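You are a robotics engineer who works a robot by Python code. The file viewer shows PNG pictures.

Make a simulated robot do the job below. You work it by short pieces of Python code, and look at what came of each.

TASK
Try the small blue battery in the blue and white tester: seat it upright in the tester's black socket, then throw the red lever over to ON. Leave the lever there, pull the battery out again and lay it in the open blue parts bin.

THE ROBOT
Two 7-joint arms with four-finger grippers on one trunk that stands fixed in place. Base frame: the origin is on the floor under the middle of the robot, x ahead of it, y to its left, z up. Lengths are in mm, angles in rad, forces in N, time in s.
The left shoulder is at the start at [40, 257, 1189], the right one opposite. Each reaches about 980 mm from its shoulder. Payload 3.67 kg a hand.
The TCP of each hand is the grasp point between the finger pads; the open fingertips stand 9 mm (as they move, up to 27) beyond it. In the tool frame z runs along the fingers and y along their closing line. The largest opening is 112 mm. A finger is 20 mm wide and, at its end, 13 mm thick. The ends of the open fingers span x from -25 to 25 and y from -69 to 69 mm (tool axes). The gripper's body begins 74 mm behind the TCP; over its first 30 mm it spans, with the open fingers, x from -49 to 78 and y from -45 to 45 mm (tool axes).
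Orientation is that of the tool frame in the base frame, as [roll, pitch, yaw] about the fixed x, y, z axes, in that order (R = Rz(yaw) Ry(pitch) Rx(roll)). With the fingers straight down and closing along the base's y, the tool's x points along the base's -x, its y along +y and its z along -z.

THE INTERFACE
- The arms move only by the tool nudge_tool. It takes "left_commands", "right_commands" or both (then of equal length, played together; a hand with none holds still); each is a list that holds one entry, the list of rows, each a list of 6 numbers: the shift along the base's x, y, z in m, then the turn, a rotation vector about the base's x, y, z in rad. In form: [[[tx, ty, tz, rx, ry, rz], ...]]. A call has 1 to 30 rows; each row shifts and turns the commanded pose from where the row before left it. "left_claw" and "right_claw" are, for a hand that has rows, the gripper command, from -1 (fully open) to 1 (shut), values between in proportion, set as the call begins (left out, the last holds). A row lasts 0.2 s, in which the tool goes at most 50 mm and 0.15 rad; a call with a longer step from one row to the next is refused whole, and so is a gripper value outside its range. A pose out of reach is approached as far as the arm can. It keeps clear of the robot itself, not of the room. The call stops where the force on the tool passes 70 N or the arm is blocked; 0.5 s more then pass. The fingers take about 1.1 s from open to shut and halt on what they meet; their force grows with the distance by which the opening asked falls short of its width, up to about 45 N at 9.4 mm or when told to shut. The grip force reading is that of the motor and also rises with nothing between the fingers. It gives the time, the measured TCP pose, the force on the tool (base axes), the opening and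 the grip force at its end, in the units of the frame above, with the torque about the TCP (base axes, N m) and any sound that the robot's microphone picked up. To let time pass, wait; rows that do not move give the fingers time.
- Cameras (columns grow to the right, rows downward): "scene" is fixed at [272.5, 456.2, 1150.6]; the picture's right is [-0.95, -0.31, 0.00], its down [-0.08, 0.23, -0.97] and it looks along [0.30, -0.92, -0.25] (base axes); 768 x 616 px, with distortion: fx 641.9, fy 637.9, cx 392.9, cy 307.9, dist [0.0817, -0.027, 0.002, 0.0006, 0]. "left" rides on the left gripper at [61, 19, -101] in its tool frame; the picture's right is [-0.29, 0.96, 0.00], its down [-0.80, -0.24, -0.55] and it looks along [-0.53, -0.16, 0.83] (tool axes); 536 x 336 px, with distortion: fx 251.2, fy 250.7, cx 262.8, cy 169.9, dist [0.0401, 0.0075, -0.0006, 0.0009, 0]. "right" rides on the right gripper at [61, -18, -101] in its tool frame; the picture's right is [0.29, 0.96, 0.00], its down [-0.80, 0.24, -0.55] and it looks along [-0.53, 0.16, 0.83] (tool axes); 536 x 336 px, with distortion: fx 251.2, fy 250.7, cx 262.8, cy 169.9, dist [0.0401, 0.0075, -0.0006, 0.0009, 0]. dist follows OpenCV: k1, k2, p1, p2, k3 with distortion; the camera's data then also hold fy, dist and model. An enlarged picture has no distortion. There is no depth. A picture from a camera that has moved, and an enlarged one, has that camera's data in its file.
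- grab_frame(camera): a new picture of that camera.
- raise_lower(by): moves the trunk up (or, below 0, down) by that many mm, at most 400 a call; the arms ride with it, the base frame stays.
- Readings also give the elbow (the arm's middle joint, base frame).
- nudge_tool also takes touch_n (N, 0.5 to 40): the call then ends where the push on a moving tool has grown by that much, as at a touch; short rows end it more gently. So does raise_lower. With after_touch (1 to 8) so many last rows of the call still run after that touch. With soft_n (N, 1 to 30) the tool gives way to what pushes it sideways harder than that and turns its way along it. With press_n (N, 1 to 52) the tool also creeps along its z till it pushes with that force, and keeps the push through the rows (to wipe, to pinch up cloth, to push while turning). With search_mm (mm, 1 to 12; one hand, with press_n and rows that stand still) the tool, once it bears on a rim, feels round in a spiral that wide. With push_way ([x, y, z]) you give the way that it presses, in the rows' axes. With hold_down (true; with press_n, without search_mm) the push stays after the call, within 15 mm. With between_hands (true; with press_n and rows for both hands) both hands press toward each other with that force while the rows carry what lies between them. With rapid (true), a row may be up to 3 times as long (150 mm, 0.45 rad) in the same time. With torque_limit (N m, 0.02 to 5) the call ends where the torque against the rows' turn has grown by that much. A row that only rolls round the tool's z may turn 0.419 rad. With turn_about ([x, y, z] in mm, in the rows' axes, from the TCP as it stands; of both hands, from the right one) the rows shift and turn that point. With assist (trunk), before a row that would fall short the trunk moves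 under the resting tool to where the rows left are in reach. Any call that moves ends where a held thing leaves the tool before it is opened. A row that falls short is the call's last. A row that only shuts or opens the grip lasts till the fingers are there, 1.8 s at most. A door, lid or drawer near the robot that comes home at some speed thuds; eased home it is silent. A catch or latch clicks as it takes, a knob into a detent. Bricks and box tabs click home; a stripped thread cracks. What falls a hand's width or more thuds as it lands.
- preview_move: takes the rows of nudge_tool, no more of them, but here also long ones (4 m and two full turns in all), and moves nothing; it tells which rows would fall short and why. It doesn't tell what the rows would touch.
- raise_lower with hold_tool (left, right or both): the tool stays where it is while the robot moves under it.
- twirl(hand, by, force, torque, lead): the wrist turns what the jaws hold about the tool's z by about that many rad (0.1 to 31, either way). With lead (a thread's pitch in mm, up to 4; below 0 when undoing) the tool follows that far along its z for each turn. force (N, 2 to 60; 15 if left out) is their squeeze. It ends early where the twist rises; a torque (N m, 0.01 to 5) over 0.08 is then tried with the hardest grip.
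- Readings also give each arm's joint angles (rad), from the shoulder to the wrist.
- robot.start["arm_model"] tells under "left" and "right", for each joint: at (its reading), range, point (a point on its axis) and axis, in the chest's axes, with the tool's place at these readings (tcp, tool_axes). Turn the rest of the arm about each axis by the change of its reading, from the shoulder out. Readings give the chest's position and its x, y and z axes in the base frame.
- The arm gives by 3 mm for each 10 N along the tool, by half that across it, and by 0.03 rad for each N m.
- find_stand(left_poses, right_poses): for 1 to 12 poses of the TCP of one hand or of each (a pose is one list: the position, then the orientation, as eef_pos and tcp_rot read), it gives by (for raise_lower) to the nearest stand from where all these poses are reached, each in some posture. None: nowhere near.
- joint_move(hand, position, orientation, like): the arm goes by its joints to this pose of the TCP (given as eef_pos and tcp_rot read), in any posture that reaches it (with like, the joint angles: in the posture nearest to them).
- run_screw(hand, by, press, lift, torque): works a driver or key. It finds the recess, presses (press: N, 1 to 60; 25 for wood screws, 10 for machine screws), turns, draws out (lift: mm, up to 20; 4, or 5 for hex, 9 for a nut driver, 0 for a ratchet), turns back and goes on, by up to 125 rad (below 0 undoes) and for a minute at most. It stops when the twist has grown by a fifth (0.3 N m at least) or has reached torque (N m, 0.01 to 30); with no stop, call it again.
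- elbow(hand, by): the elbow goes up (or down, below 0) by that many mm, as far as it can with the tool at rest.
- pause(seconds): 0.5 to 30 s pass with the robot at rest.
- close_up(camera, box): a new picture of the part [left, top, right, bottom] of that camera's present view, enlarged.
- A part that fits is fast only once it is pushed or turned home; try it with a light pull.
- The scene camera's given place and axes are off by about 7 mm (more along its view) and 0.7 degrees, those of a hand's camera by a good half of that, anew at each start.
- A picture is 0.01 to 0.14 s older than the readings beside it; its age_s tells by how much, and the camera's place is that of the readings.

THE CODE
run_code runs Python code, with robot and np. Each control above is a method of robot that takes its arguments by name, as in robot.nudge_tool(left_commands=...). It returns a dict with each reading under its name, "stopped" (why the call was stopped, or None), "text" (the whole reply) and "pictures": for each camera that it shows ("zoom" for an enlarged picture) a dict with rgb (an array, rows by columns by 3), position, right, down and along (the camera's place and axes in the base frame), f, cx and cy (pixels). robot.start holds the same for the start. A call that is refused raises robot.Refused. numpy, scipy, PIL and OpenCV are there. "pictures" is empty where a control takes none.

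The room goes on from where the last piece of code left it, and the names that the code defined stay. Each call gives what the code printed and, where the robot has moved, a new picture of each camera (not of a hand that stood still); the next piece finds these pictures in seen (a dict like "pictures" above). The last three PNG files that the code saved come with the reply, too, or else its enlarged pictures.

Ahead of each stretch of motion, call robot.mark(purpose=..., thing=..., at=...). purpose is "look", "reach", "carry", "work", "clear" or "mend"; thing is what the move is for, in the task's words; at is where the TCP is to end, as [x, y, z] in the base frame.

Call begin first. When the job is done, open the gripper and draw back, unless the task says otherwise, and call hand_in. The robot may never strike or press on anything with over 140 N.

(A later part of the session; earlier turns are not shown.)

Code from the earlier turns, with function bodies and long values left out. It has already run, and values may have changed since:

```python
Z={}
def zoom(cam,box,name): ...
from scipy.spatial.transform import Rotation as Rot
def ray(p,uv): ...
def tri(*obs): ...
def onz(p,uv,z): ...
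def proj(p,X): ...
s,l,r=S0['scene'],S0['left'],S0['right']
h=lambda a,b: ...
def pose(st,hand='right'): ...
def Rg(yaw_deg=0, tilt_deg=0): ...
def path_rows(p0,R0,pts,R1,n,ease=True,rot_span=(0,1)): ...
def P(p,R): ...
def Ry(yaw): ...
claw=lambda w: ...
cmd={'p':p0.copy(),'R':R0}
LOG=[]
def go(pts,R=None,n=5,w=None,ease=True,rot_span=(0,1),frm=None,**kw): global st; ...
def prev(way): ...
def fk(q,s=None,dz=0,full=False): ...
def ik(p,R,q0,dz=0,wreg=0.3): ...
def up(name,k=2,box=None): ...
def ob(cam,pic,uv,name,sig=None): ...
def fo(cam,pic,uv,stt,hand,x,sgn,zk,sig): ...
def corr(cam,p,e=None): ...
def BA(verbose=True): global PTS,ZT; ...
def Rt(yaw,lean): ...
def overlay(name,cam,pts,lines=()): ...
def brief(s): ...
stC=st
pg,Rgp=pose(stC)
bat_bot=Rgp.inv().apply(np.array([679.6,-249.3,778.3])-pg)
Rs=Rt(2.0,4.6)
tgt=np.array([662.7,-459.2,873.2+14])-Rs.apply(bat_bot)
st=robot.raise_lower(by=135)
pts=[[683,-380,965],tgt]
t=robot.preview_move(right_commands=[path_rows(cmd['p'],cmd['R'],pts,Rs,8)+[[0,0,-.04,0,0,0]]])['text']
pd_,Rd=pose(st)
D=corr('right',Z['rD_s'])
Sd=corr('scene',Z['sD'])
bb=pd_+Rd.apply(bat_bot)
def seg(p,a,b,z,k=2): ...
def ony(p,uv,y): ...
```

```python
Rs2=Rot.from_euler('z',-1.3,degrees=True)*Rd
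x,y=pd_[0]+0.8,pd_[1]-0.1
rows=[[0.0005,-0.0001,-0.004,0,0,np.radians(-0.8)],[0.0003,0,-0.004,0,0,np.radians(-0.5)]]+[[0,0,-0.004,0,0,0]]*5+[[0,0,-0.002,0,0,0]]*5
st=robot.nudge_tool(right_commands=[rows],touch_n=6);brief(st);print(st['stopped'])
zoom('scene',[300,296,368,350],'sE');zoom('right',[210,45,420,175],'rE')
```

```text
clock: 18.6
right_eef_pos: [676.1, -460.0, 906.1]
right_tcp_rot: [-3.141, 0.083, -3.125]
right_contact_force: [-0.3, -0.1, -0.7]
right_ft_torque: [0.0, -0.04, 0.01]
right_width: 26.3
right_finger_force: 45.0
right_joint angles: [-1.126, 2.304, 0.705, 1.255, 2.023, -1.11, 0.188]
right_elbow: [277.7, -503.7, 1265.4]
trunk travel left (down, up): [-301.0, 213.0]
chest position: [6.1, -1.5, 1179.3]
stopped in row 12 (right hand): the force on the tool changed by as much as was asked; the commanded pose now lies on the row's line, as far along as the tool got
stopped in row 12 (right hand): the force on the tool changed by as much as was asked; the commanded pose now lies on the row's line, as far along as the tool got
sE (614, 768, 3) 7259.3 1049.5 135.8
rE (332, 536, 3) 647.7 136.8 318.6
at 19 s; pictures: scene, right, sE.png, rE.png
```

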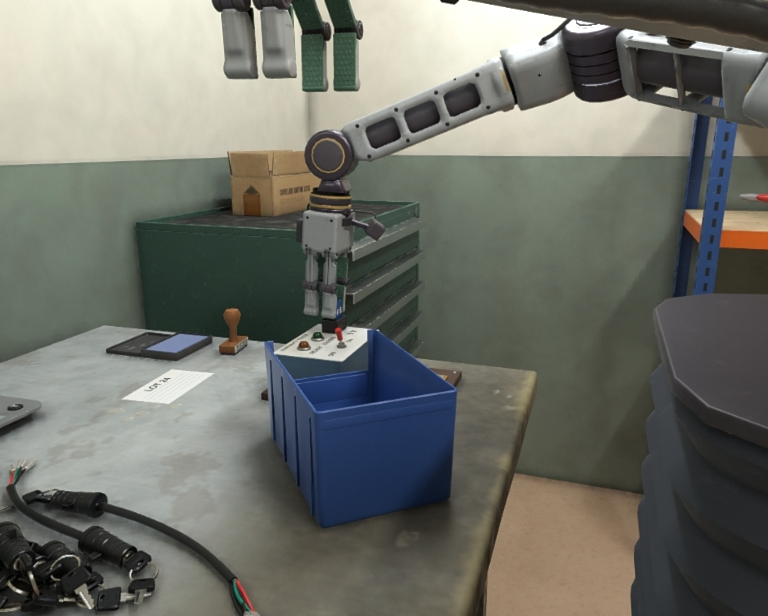

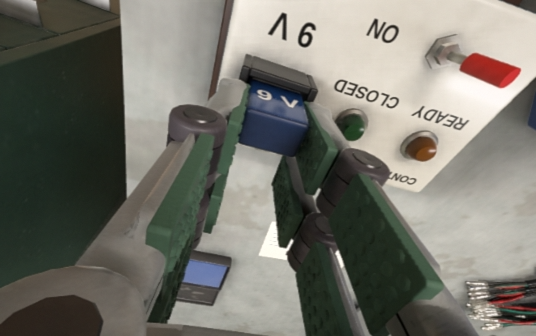

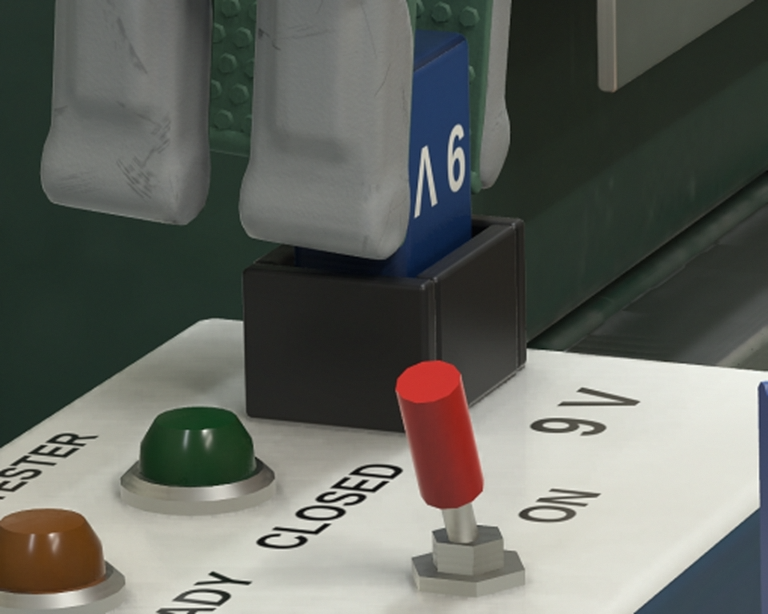

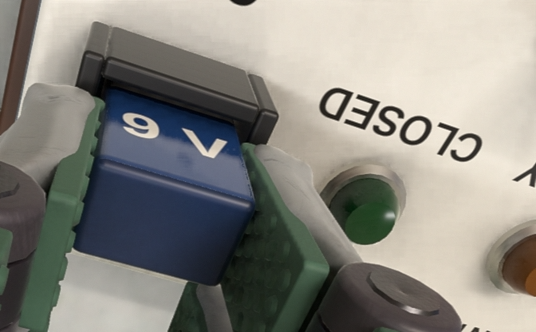

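```python
robot.mark(purpose='work',thing='small blue battery',at=[676,-459.5,905])
st=robot.nudge_tool(right_commands=[[[0]*6]*2],press_n=10,push_way=[0,0,-1]);brief(st)
stE=st
zoom('scene',[300,296,368,350],'sE2')
```

```text
clock: 19.3
right_eef_pos: [676.2, -460.0, 906.1]
right_tcp_rot: [3.142, 0.077, -3.125]
right_contact_force: [-0.2, -0.6, 9.9]
right_mean force: [0.12, -1.42, 6.53]
right_ft_torque: [-0.04, 0.22, 0.0]
right_width: 26.3
right_finger_force: 45.6
right_joint angles: [-1.133, 2.309, 0.707, 1.246, 2.026, -1.112, 0.183]
right_elbow: [276.7, -503.9, 1266.9]
trunk travel left (down, up): [-301.0, 213.0]
chest position: [4.4, -1.9, 1179.8]
sE2 (614, 768, 3) 7259.3 1049.5 135.8
at 19 s; pictures: scene, sE2.png
```

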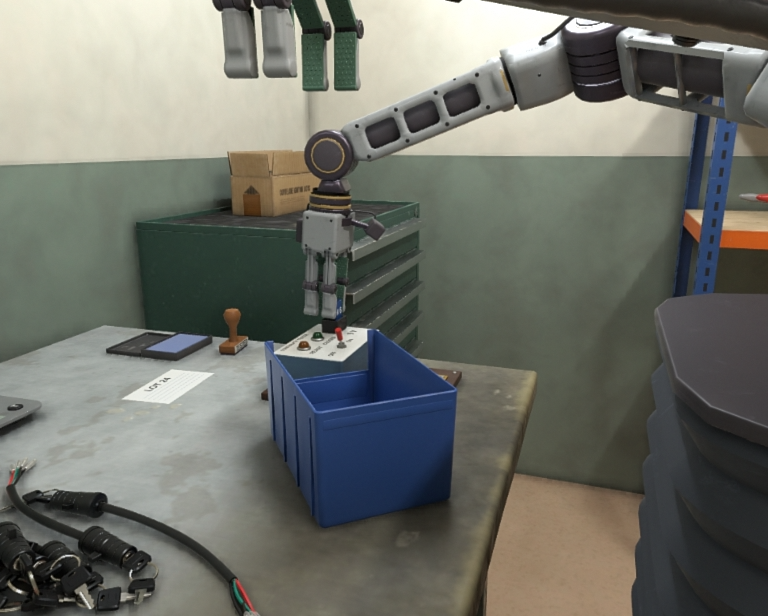

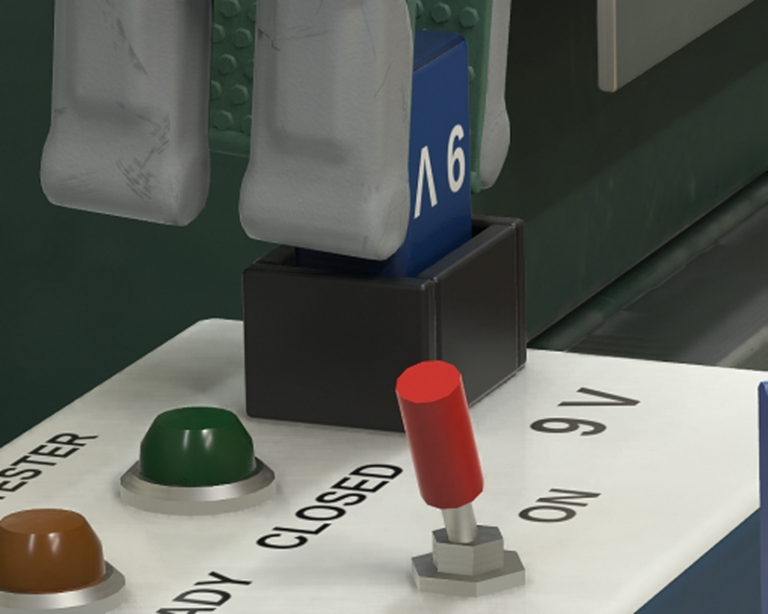

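```python
def go(pts,R=None,n=5,w=None,ease=True,rot_span=(0,1),pre=(),**kw):
    global st
    p,Rc=pose(st);R=Rc if R is None else R
    rows=list(pre)+path_rows(p,Rc,pts,R,n,ease,rot_span)
    t=robot.preview_move(right_commands=[rows])['text']
    if 'every row' not in t: raise RuntimeError(t)
    if w is not None: kw['right_claw']=claw(w)
    st=robot.nudge_tool(right_commands=[rows],**kw)
    LOG.append(st);brief(st);return st
robot.mark(purpose='clear',thing='small blue battery',at=[676,-460,942])
go([[676,-460,943]],n=3,w=44,pre=[[0]*6]*2)
assert not st['stopped'] and st['right_eef_pos'][2]>936
zoom('scene',[300,296,368,350],'sF')
robot.mark(purpose='reach',thing='red lever',at=[633.5,-345,892])
go([[655,-405,944],[636,-350,922],[633.5,-344,892.5]],n=7,w=0)
stG=st
zoom('scene',[296,296,376,360],'sG');zoom('right',[150,30,350,160],'rG')
```

```text
max step 15.853566193211062 0.0
clock: 21.9
right_eef_pos: [676.2, -459.9, 938.3]
right_tcp_rot: [3.14, 0.079, -3.125]
right_contact_force: [0.2, 0.5, -0.1]
right_ft_torque: [0.04, 0.01, -0.04]
right_width: 44.4
right_finger_force: 0.0
right_joint angles: [-1.073, 2.297, 0.71, 1.264, 2.028, -1.164, 0.187]
right_elbow: [271.4, -503.6, 1278.8]
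trunk travel left (down, up): [-301.0, 213.0]
chest position: [6.2, -1.9, 1180.1]
sF (614, 768, 3) 7259.3 1049.5 135.8
max step 32.204204211663296 0.0
clock: 23.8
right_eef_pos: [632.4, -343.8, 893.1]
right_tcp_rot: [-3.133, 0.08, -3.126]
right_contact_force: [0.3, -0.3, 0.4]
right_ft_torque: [-0.02, -0.02, -0.04]
right_width: 0.0
right_finger_force: 37.0
right_joint angles: [-1.047, 2.356, 0.667, 1.562, 1.932, -1.023, 0.517]
right_elbow: [280.1, -490.2, 1291.1]
trunk travel left (down, up): [-301.0, 213.0]
chest position: [6.2, -1.5, 1180.1]
sG (614, 768, 3) 6121.6 925.7 114.5
rG (332, 536, 3) 649.3 300.7 357.2
at 24 s; pictures: scene, right, sF.png, sG.png, rG.png
```

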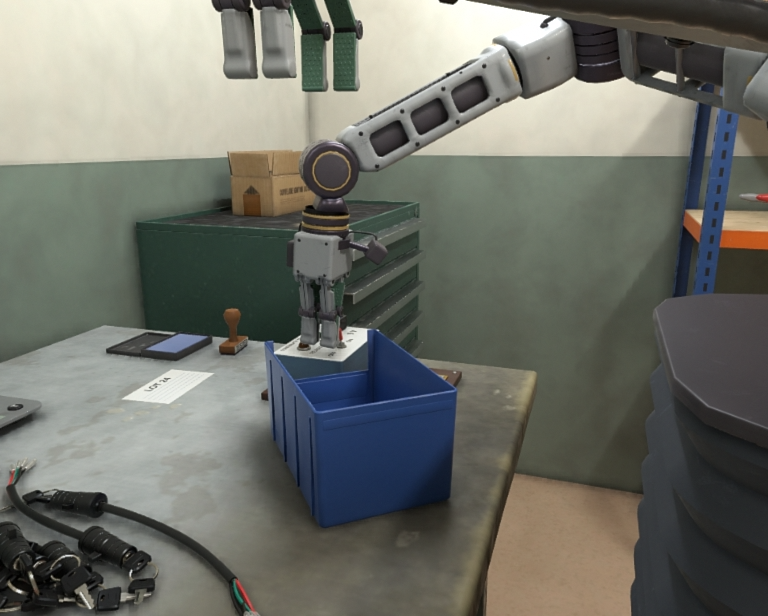

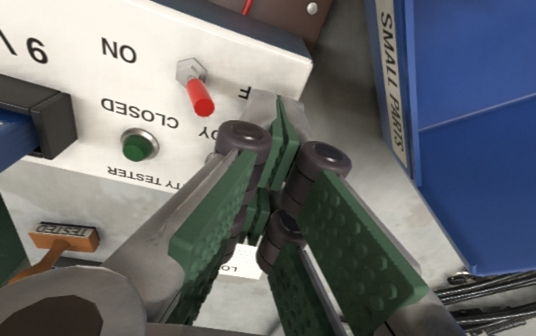

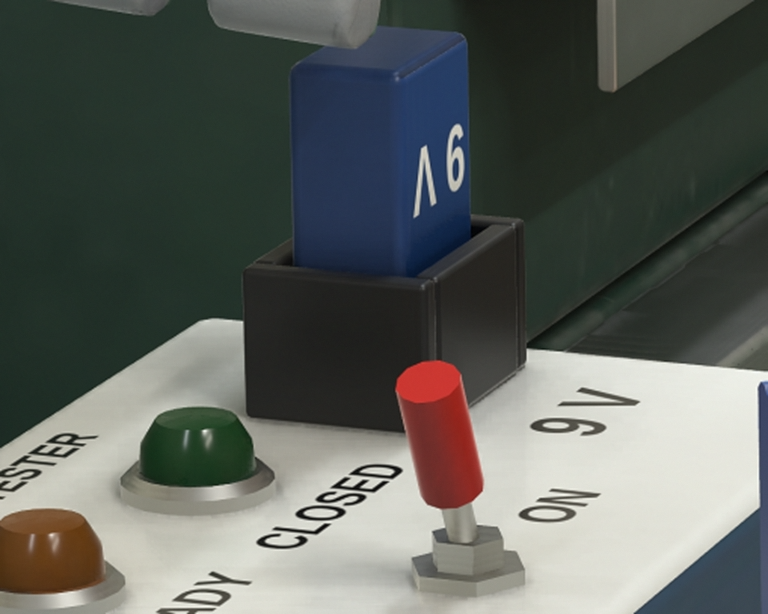

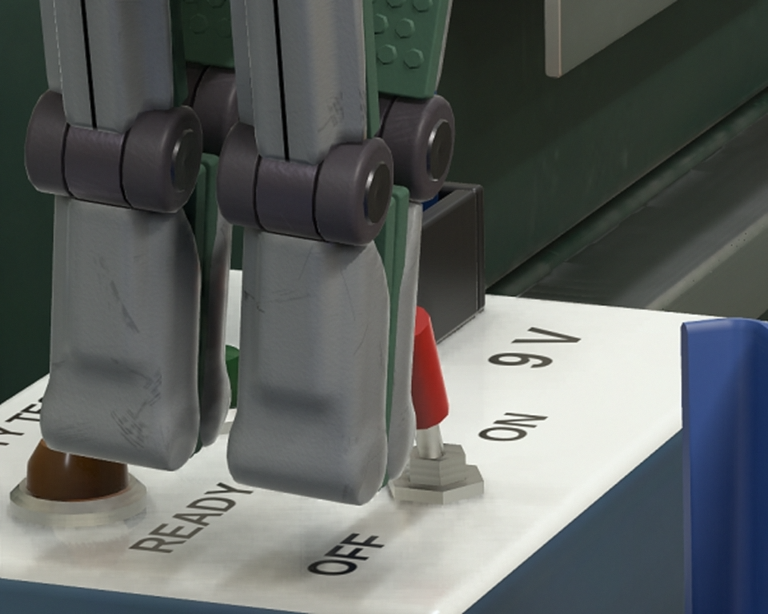

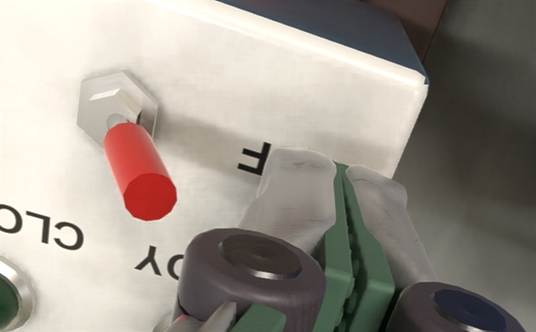

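```python
G=corr('right',Z['rG']);Sg=corr('scene',Z['sG']);pG,RG=pose(st)
X=tri((G,(341,163)),(Sg,(388,487)));print(X,RG.inv().apply(X[0]-pG))
print('lever tip',tri((G,(150,196)),(corr('right',Z['rD_l']),h(797,250)),(corr('scene',Z['sF']),(428,381))))
print('sleeve bottom',tri((corr('right',Z['rD_l']),h(660,187)),(corr('scene',Z['sF']),(453,493))))
print('bulb',onz(G,(268,153),877))
print(pG+RG.apply([15,-13,15]))
```

```text
(array([ 611.241, -343.365,  864.933]), [1.1, 1.1]) [23.333  0.992 26.379]
lever tip (array([ 620.112, -372.148,  881.713]), [0.6, 0.3, 0.6])
sleeve bottom (array([ 619.732, -378.833,  864.276]), [0.4, 0.4])
bulb [ 610.197 -356.368  877.   ]
[ 618.844 -357.141  877.061]
at 24 s; pictures: none, as the robot has not moved
```

```python
robot.mark(purpose='work',thing='red lever',at=[633.7,-373,895])
rows=[[0.0005,-0.005,0.001,0,0,0]]*2+[[0.00005,-0.004,0,0,0,0]]*4+[[0,-0.0033,0,0,0,0]]
st=robot.nudge_tool(right_commands=[rows],touch_n=12);brief(st)
zoom('scene',[290,296,370,360],'sH');zoom('right',[130,30,330,160],'rH')
```

```text
clock: 25.6
right_eef_pos: [634.7, -372.3, 895.0]
right_tcp_rot: [-3.135, 0.082, -3.126]
right_contact_force: [-0.3, -0.2, -0.3]
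right_ft_torque: [0.02, -0.01, 0.01]
right_width: 0.0
right_finger_force: 36.2
right_joint angles: [-1.04, 2.314, 0.656, 1.539, 1.934, -1.037, 0.457]
right_elbow: [271.7, -503.1, 1287.0]
trunk travel left (down, up): [-301.0, 213.0]
chest position: [6.0, -1.7, 1180.1]
heard: click
sH (614, 768, 3) 6121.6 983.0 114.5
rH (332, 536, 3) 648.9 351.2 356.9
at 26 s; pictures: scene, right, sH.png, rH.png
```

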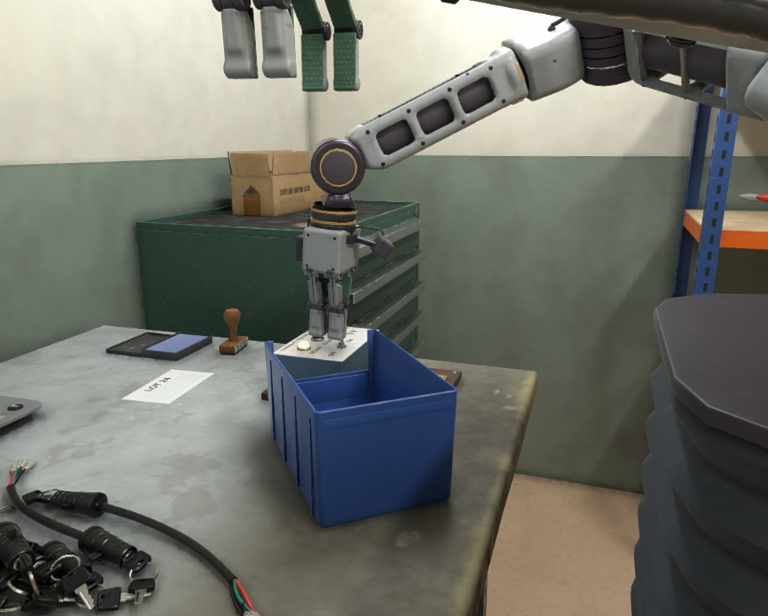

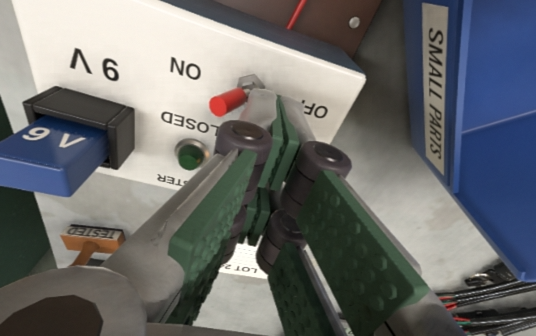

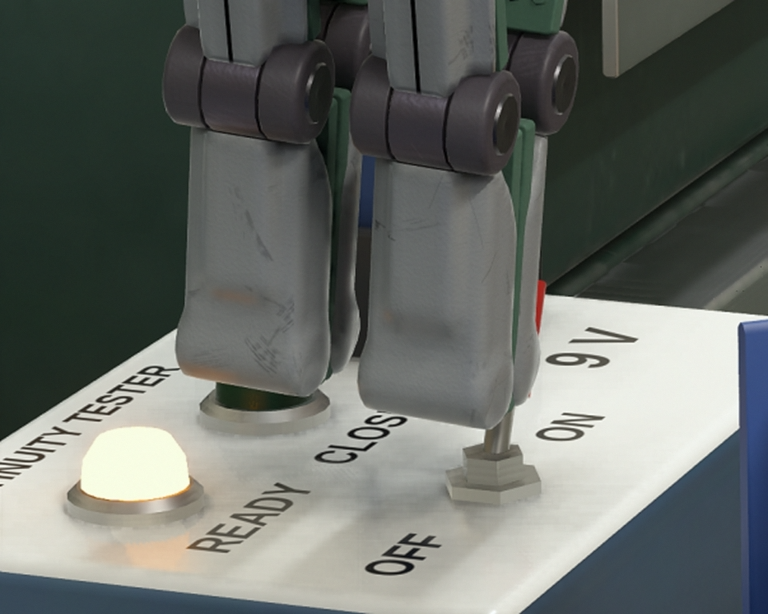

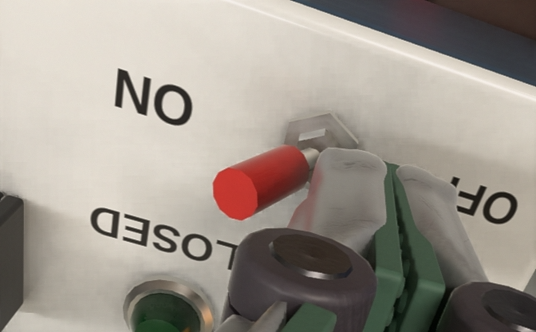

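```python
print('lever tip',onz(corr('right',Z['rH']),(235,194),881.5))
robot.mark(purpose='clear',thing='red lever',at=[638,-371,926])
go([[638,-371,926]],n=2)
robot.mark(purpose='reach',thing='small blue battery',at=[676,-459.5,906.5])
go([[655,-415,944],[674,-456,940],[676,-459.3,927],[676,-459.3,906.5]],Rt(0.9,4.6),n=9,w=46)
zoom('right',[210,62,350,162],'rI');zoom('scene',[290,296,370,360],'sI')
```

```text
lever tip [ 619.882 -397.15   881.5  ]
max step 15.6011217545406 0.0
clock: 26.4
right_eef_pos: [636.5, -370.1, 925.9]
right_tcp_rot: [-3.135, 0.082, -3.126]
right_contact_force: [-0.8, 0.2, 0.3]
right_ft_torque: [0.03, 0.0, 0.01]
right_width: 0.0
right_finger_force: 36.7
right_joint angles: [-0.993, 2.311, 0.668, 1.541, 1.951, -1.089, 0.449]
right_elbow: [264.0, -504.2, 1295.8]
trunk travel left (down, up): [-301.0, 213.0]
chest position: [5.8, -1.6, 1180.1]
max step 22.4313106830607 0.001001315547665491
clock: 28.7
right_eef_pos: [677.2, -461.0, 905.9]
right_tcp_rot: [3.137, 0.081, -3.125]
right_contact_force: [-0.2, 0.7, -0.5]
right_ft_torque: [-0.06, -0.02, 0.01]
right_width: 46.2
right_finger_force: 0.0
right_joint angles: [-1.108, 2.321, 0.663, 1.25, 2.065, -1.093, 0.171]
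right_elbow: [275.0, -500.4, 1271.2]
trunk travel left (down, up): [-301.0, 213.0]
chest position: [6.3, -1.9, 1179.7]
rI (332, 536, 3) 839.2 211.2 357.9
sI (614, 768, 3) 6121.6 983.0 114.5
at 29 s; pictures: scene, right, rI.png, sI.png
```

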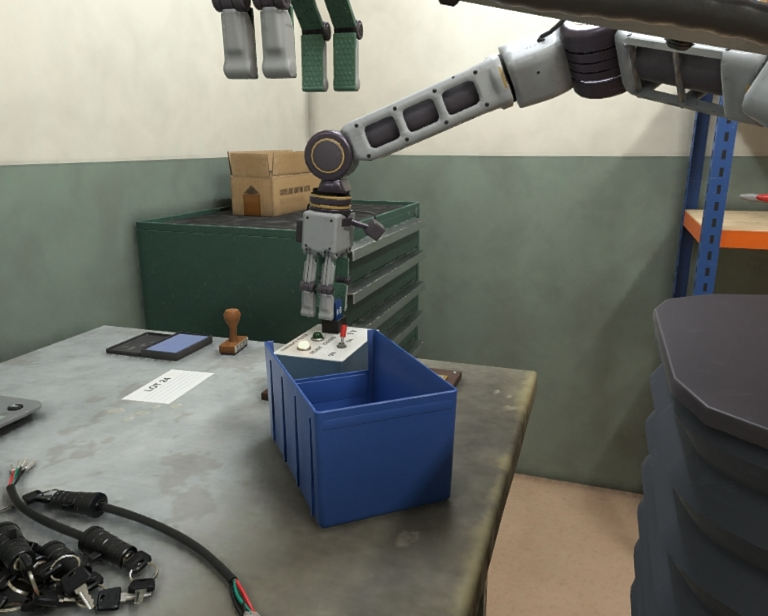

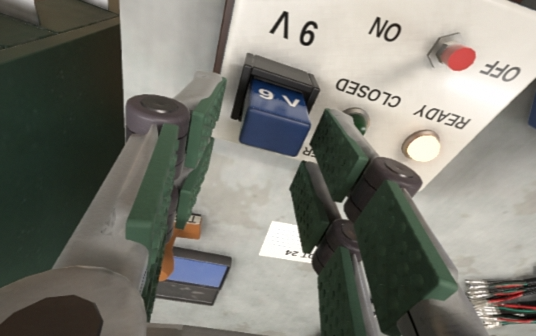

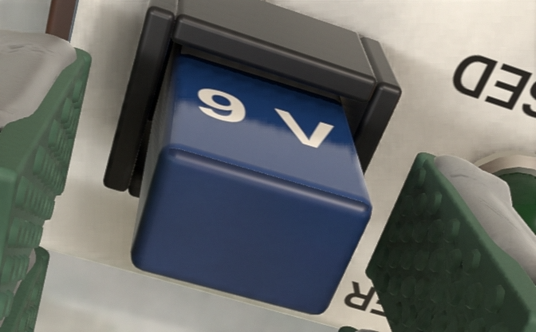

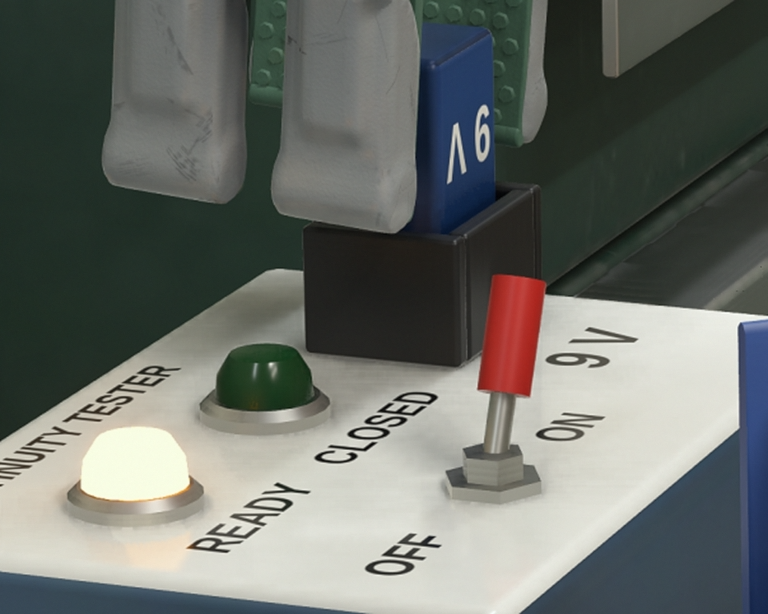

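```python
sc,lc,rc=corr('scene',s),corr('left',l),corr('right',r)
C=np.array([tri((sc,h(537,685)),(lc,h(386,322)),(rc,h(695,479)))[0],tri((sc,h(750,660)),(lc,h(234,248)),(rc,h(657,388)))[0],tri((sc,h(912,778)),(rc,h(930,300)))[0],tri((sc,h(632,825)),(lc,h(515,105)))[0]])
print(C,C.mean(0))
robot.mark(purpose='work',thing='small blue battery',at=[677,-459.8,940])
st=robot.nudge_tool(right_commands=[[[0,0.0012,0,0,0,0],[0]*6,[0]*6]],right_claw=claw(14));brief(st)
assert 24<st['right_width']<28 and st['right_finger_force']>35
pJ,RJ=pose(st)
go([pJ+[0,0,34]],n=4)
assert not st['stopped'] and 24<st['right_width']<28
robot.mark(purpose='carry',thing='small blue battery',at=[552,-208,835])
go([[655,-400,972],[585,-255,972],[555,-212,935],[552,-208,895]],n=11)
zoom('left',[70,10,270,140],'lJ')
```

```text
[[ 651.064 -226.403  901.6  ]
 [ 544.827 -320.156  902.008]
 [ 394.045 -146.534  903.436]
 [ 504.939  -50.96   902.044]] [ 523.719 -186.013  902.272]
clock: 29.3
right_eef_pos: [677.3, -458.7, 905.6]
right_tcp_rot: [3.136, 0.081, -3.124]
right_contact_force: [-0.3, 0.4, -0.2]
right_mean force: [0.24, -0.21, 0.08]
right_ft_torque: [0.01, -0.02, -0.04]
right_width: 26.4
right_finger_force: 45.0
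right_joint angles: [-1.108, 2.321, 0.663, 1.253, 2.063, -1.093, 0.173]
right_elbow: [275.0, -500.4, 1271.2]
trunk travel left (down, up): [-301.0, 213.0]
chest position: [6.2, -1.9, 1179.7]
max step 10.571874999999977 0.0
clock: 30.5
right_eef_pos: [677.5, -459.5, 940.7]
right_tcp_rot: [3.137, 0.082, -3.124]
right_contact_force: [0.4, 0.0, -0.5]
right_ft_torque: [0.03, -0.04, 0.02]
right_width: 26.4
right_finger_force: 45.1
right_joint angles: [-1.052, 2.314, 0.67, 1.257, 2.066, -1.148, 0.171]
right_elbow: [274.1, -503.6, 1282.9]
trunk travel left (down, up): [-301.0, 213.0]
chest position: [6.2, -1.9, 1179.7]
max step 41.73358679256949 0.0
clock: 33.2
right_eef_pos: [551.8, -207.7, 894.7]
right_tcp_rot: [3.137, 0.082, -3.124]
right_contact_force: [-0.1, -0.7, -0.5]
right_ft_torque: [0.03, 0.0, -0.02]
right_width: 26.4
right_finger_force: 44.8
right_joint angles: [-0.974, 2.461, 0.695, 1.888, 1.836, -0.96, 0.93]
right_elbow: [292.3, -459.0, 1320.6]
trunk travel left (down, up): [-301.0, 213.0]
chest position: [5.6, -1.9, 1179.5]
lJ (332, 536, 3) 650.1 502.3 407.1
at 33 s; pictures: scene, right, lJ.png
```

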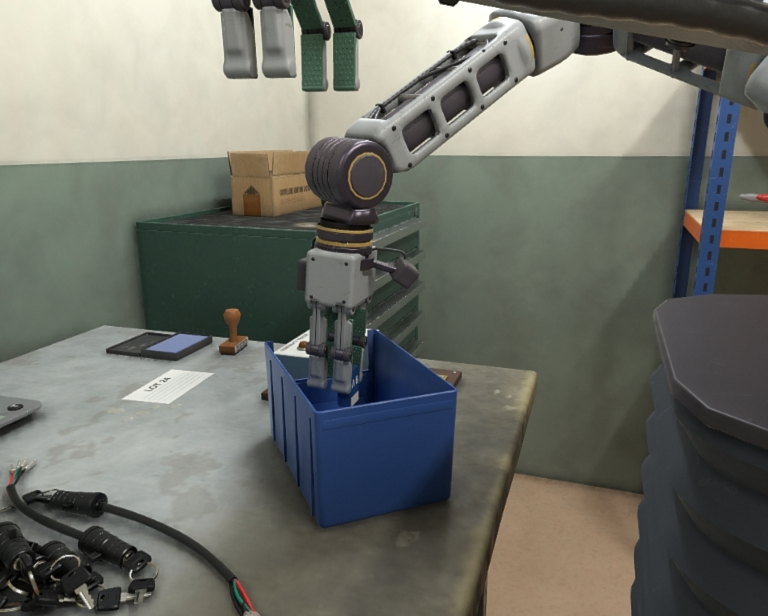

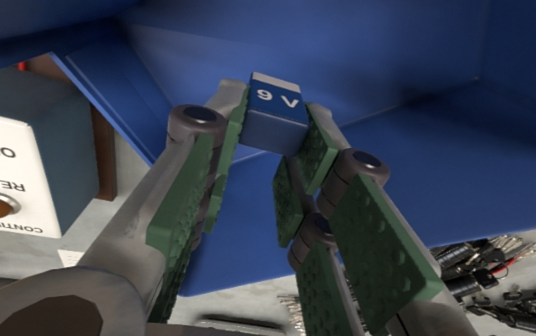

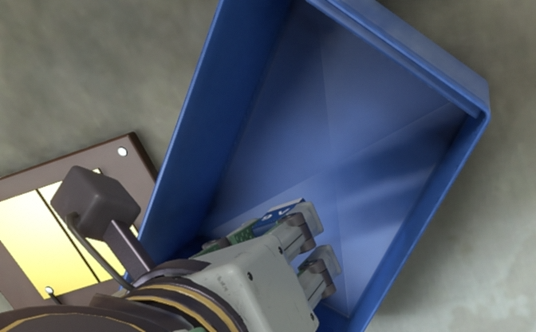

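```python
rows=[[-0.0003,-0.0003,-0.0095,0,0,0]]*5+[[0,0,-0.003,0,0,0]]*3+[[0,0,-0.002,0,0,0]]*5
t=robot.preview_move(right_commands=[rows])['text'];print(t);assert 'every row' in t
st=robot.nudge_tool(right_commands=[rows],touch_n=3.5);brief(st)
zoom('left',[130,40,230,105],'lK');zoom('right',[210,52,350,152],'rK')
```

```text
every row is in reach
clock: 36.8
right_eef_pos: [549.9, -208.6, 837.6]
right_tcp_rot: [3.136, 0.081, -3.124]
right_contact_force: [0.0, -0.5, 0.2]
right_ft_torque: [0.03, -0.02, -0.02]
right_width: 26.4
right_finger_force: 44.6
right_joint angles: [-1.073, 2.503, 0.654, 1.857, 1.765, -0.86, 0.972]
right_elbow: [309.0, -451.3, 1299.6]
trunk travel left (down, up): [-301.0, 213.0]
chest position: [5.7, -2.1, 1179.5]
stopped in row 11 (right hand): the force on the tool changed by as much as was asked; the commanded pose now lies on the row's line, as far along as the tool got
lK (332, 536, 3) 1292.9 688.6 661.4
rK (332, 536, 3) 841.2 211.0 391.4
at 37 s; pictures: scene, right, lK.png, rK.png
```

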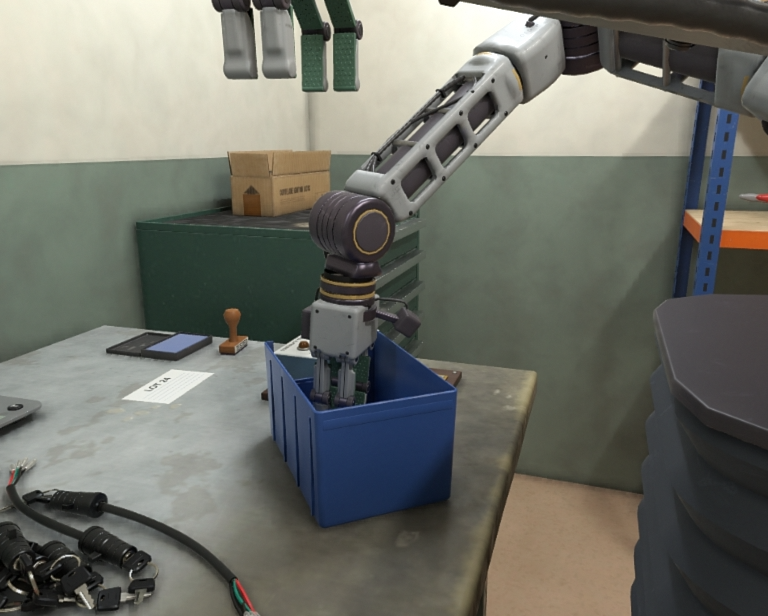

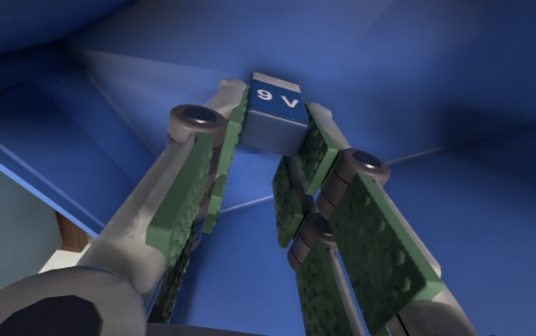

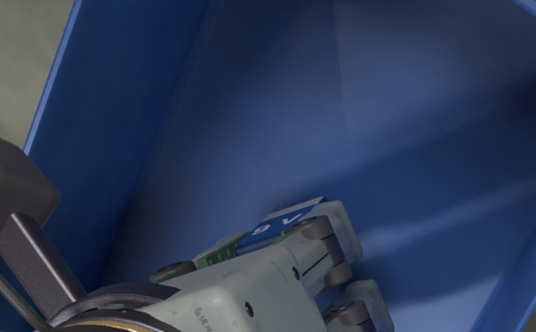

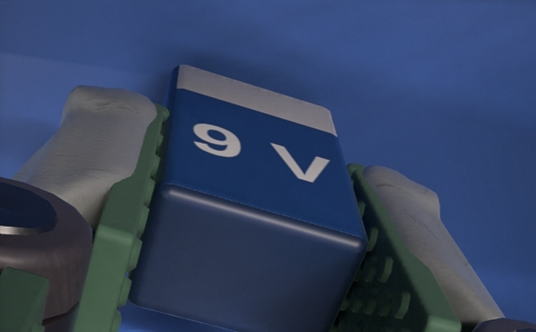

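```python
robot.mark(purpose='clear',thing='small blue battery',at=[535,-260,1040])
pK,RK=pose(st)
go([pK+[0,0,60],pK+[-1,-5,120],[535,-260,1040]],n=8,w=48,pre=[[0]*6]*3)
zoom('left',[120,20,240,100],'lL');zoom('scene',[280,296,380,376],'sL');zoom('right',[220,10,420,140],'rL')
```

```text
max step 35.57916266019763 0.0
clock: 39.9
right_eef_pos: [534.3, -262.6, 1039.5]
right_tcp_rot: [3.134, 0.084, -3.124]
right_contact_force: [-0.5, -1.2, 0.7]
right_ft_torque: [-0.01, 0.02, 0.0]
right_width: 48.2
right_finger_force: 0.1
right_joint angles: [-0.679, 2.265, 0.719, 1.944, 1.981, -1.246, 0.77]
right_elbow: [210.9, -513.8, 1349.9]
trunk travel left (down, up): [-301.0, 213.0]
chest position: [5.3, -2.4, 1179.8]
lL (332, 536, 3) 1056.3 610.9 621.5
sL (614, 768, 3) 4902.2 863.3 91.7
rL (332, 536, 3) 652.2 123.1 408.0
at 40 s; pictures: scene, right, lL.png, sL.png, rL.png
```

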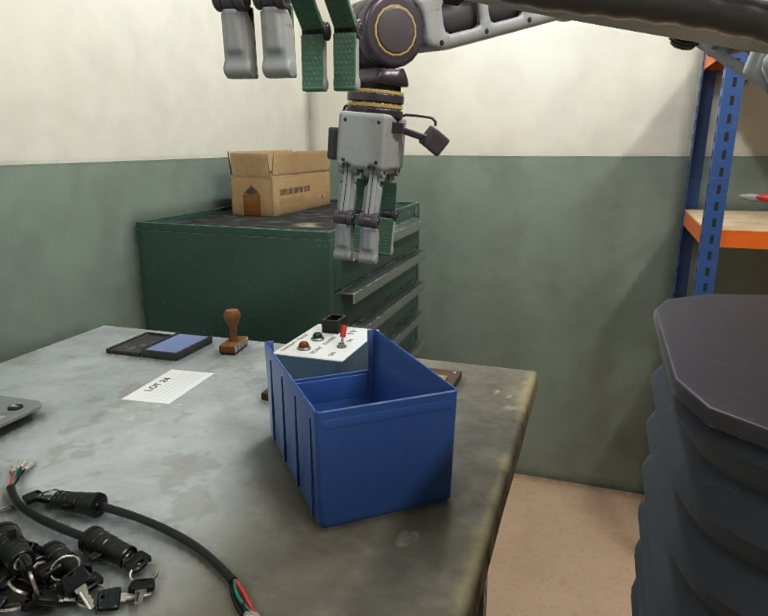

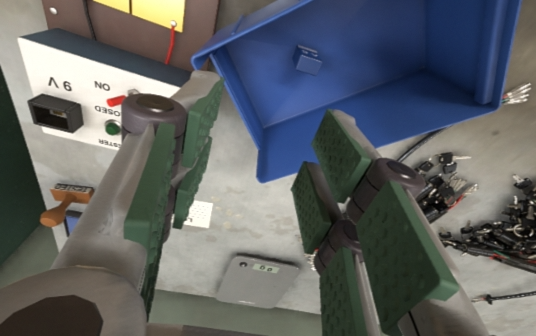

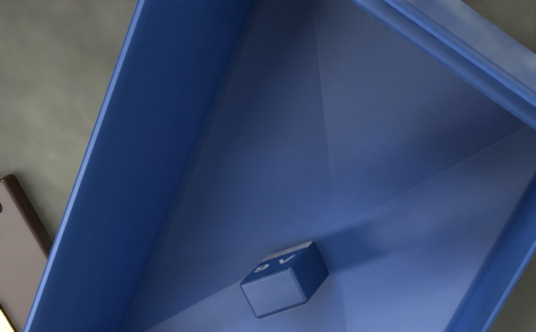

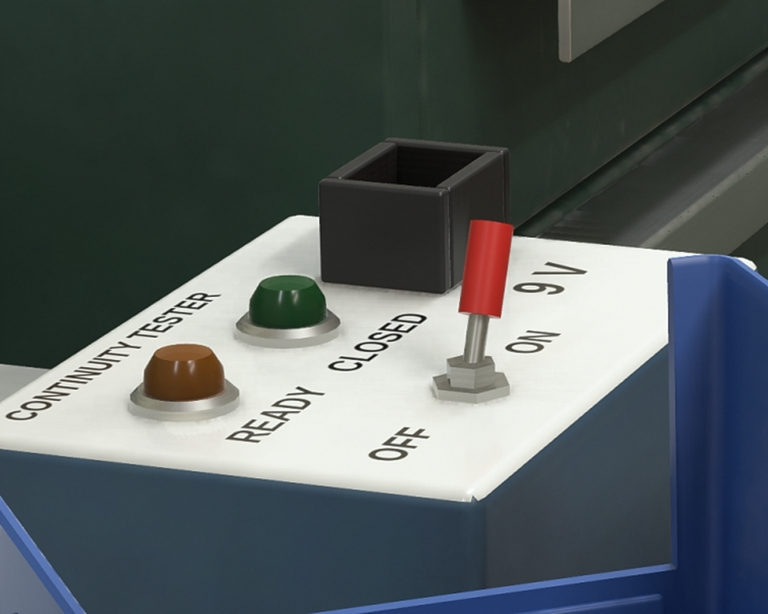

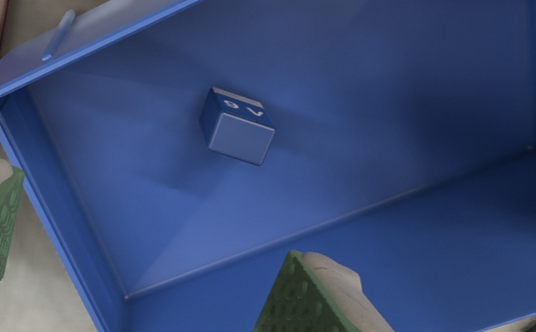

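Request:
hand_in()

```text
Handed in.
```

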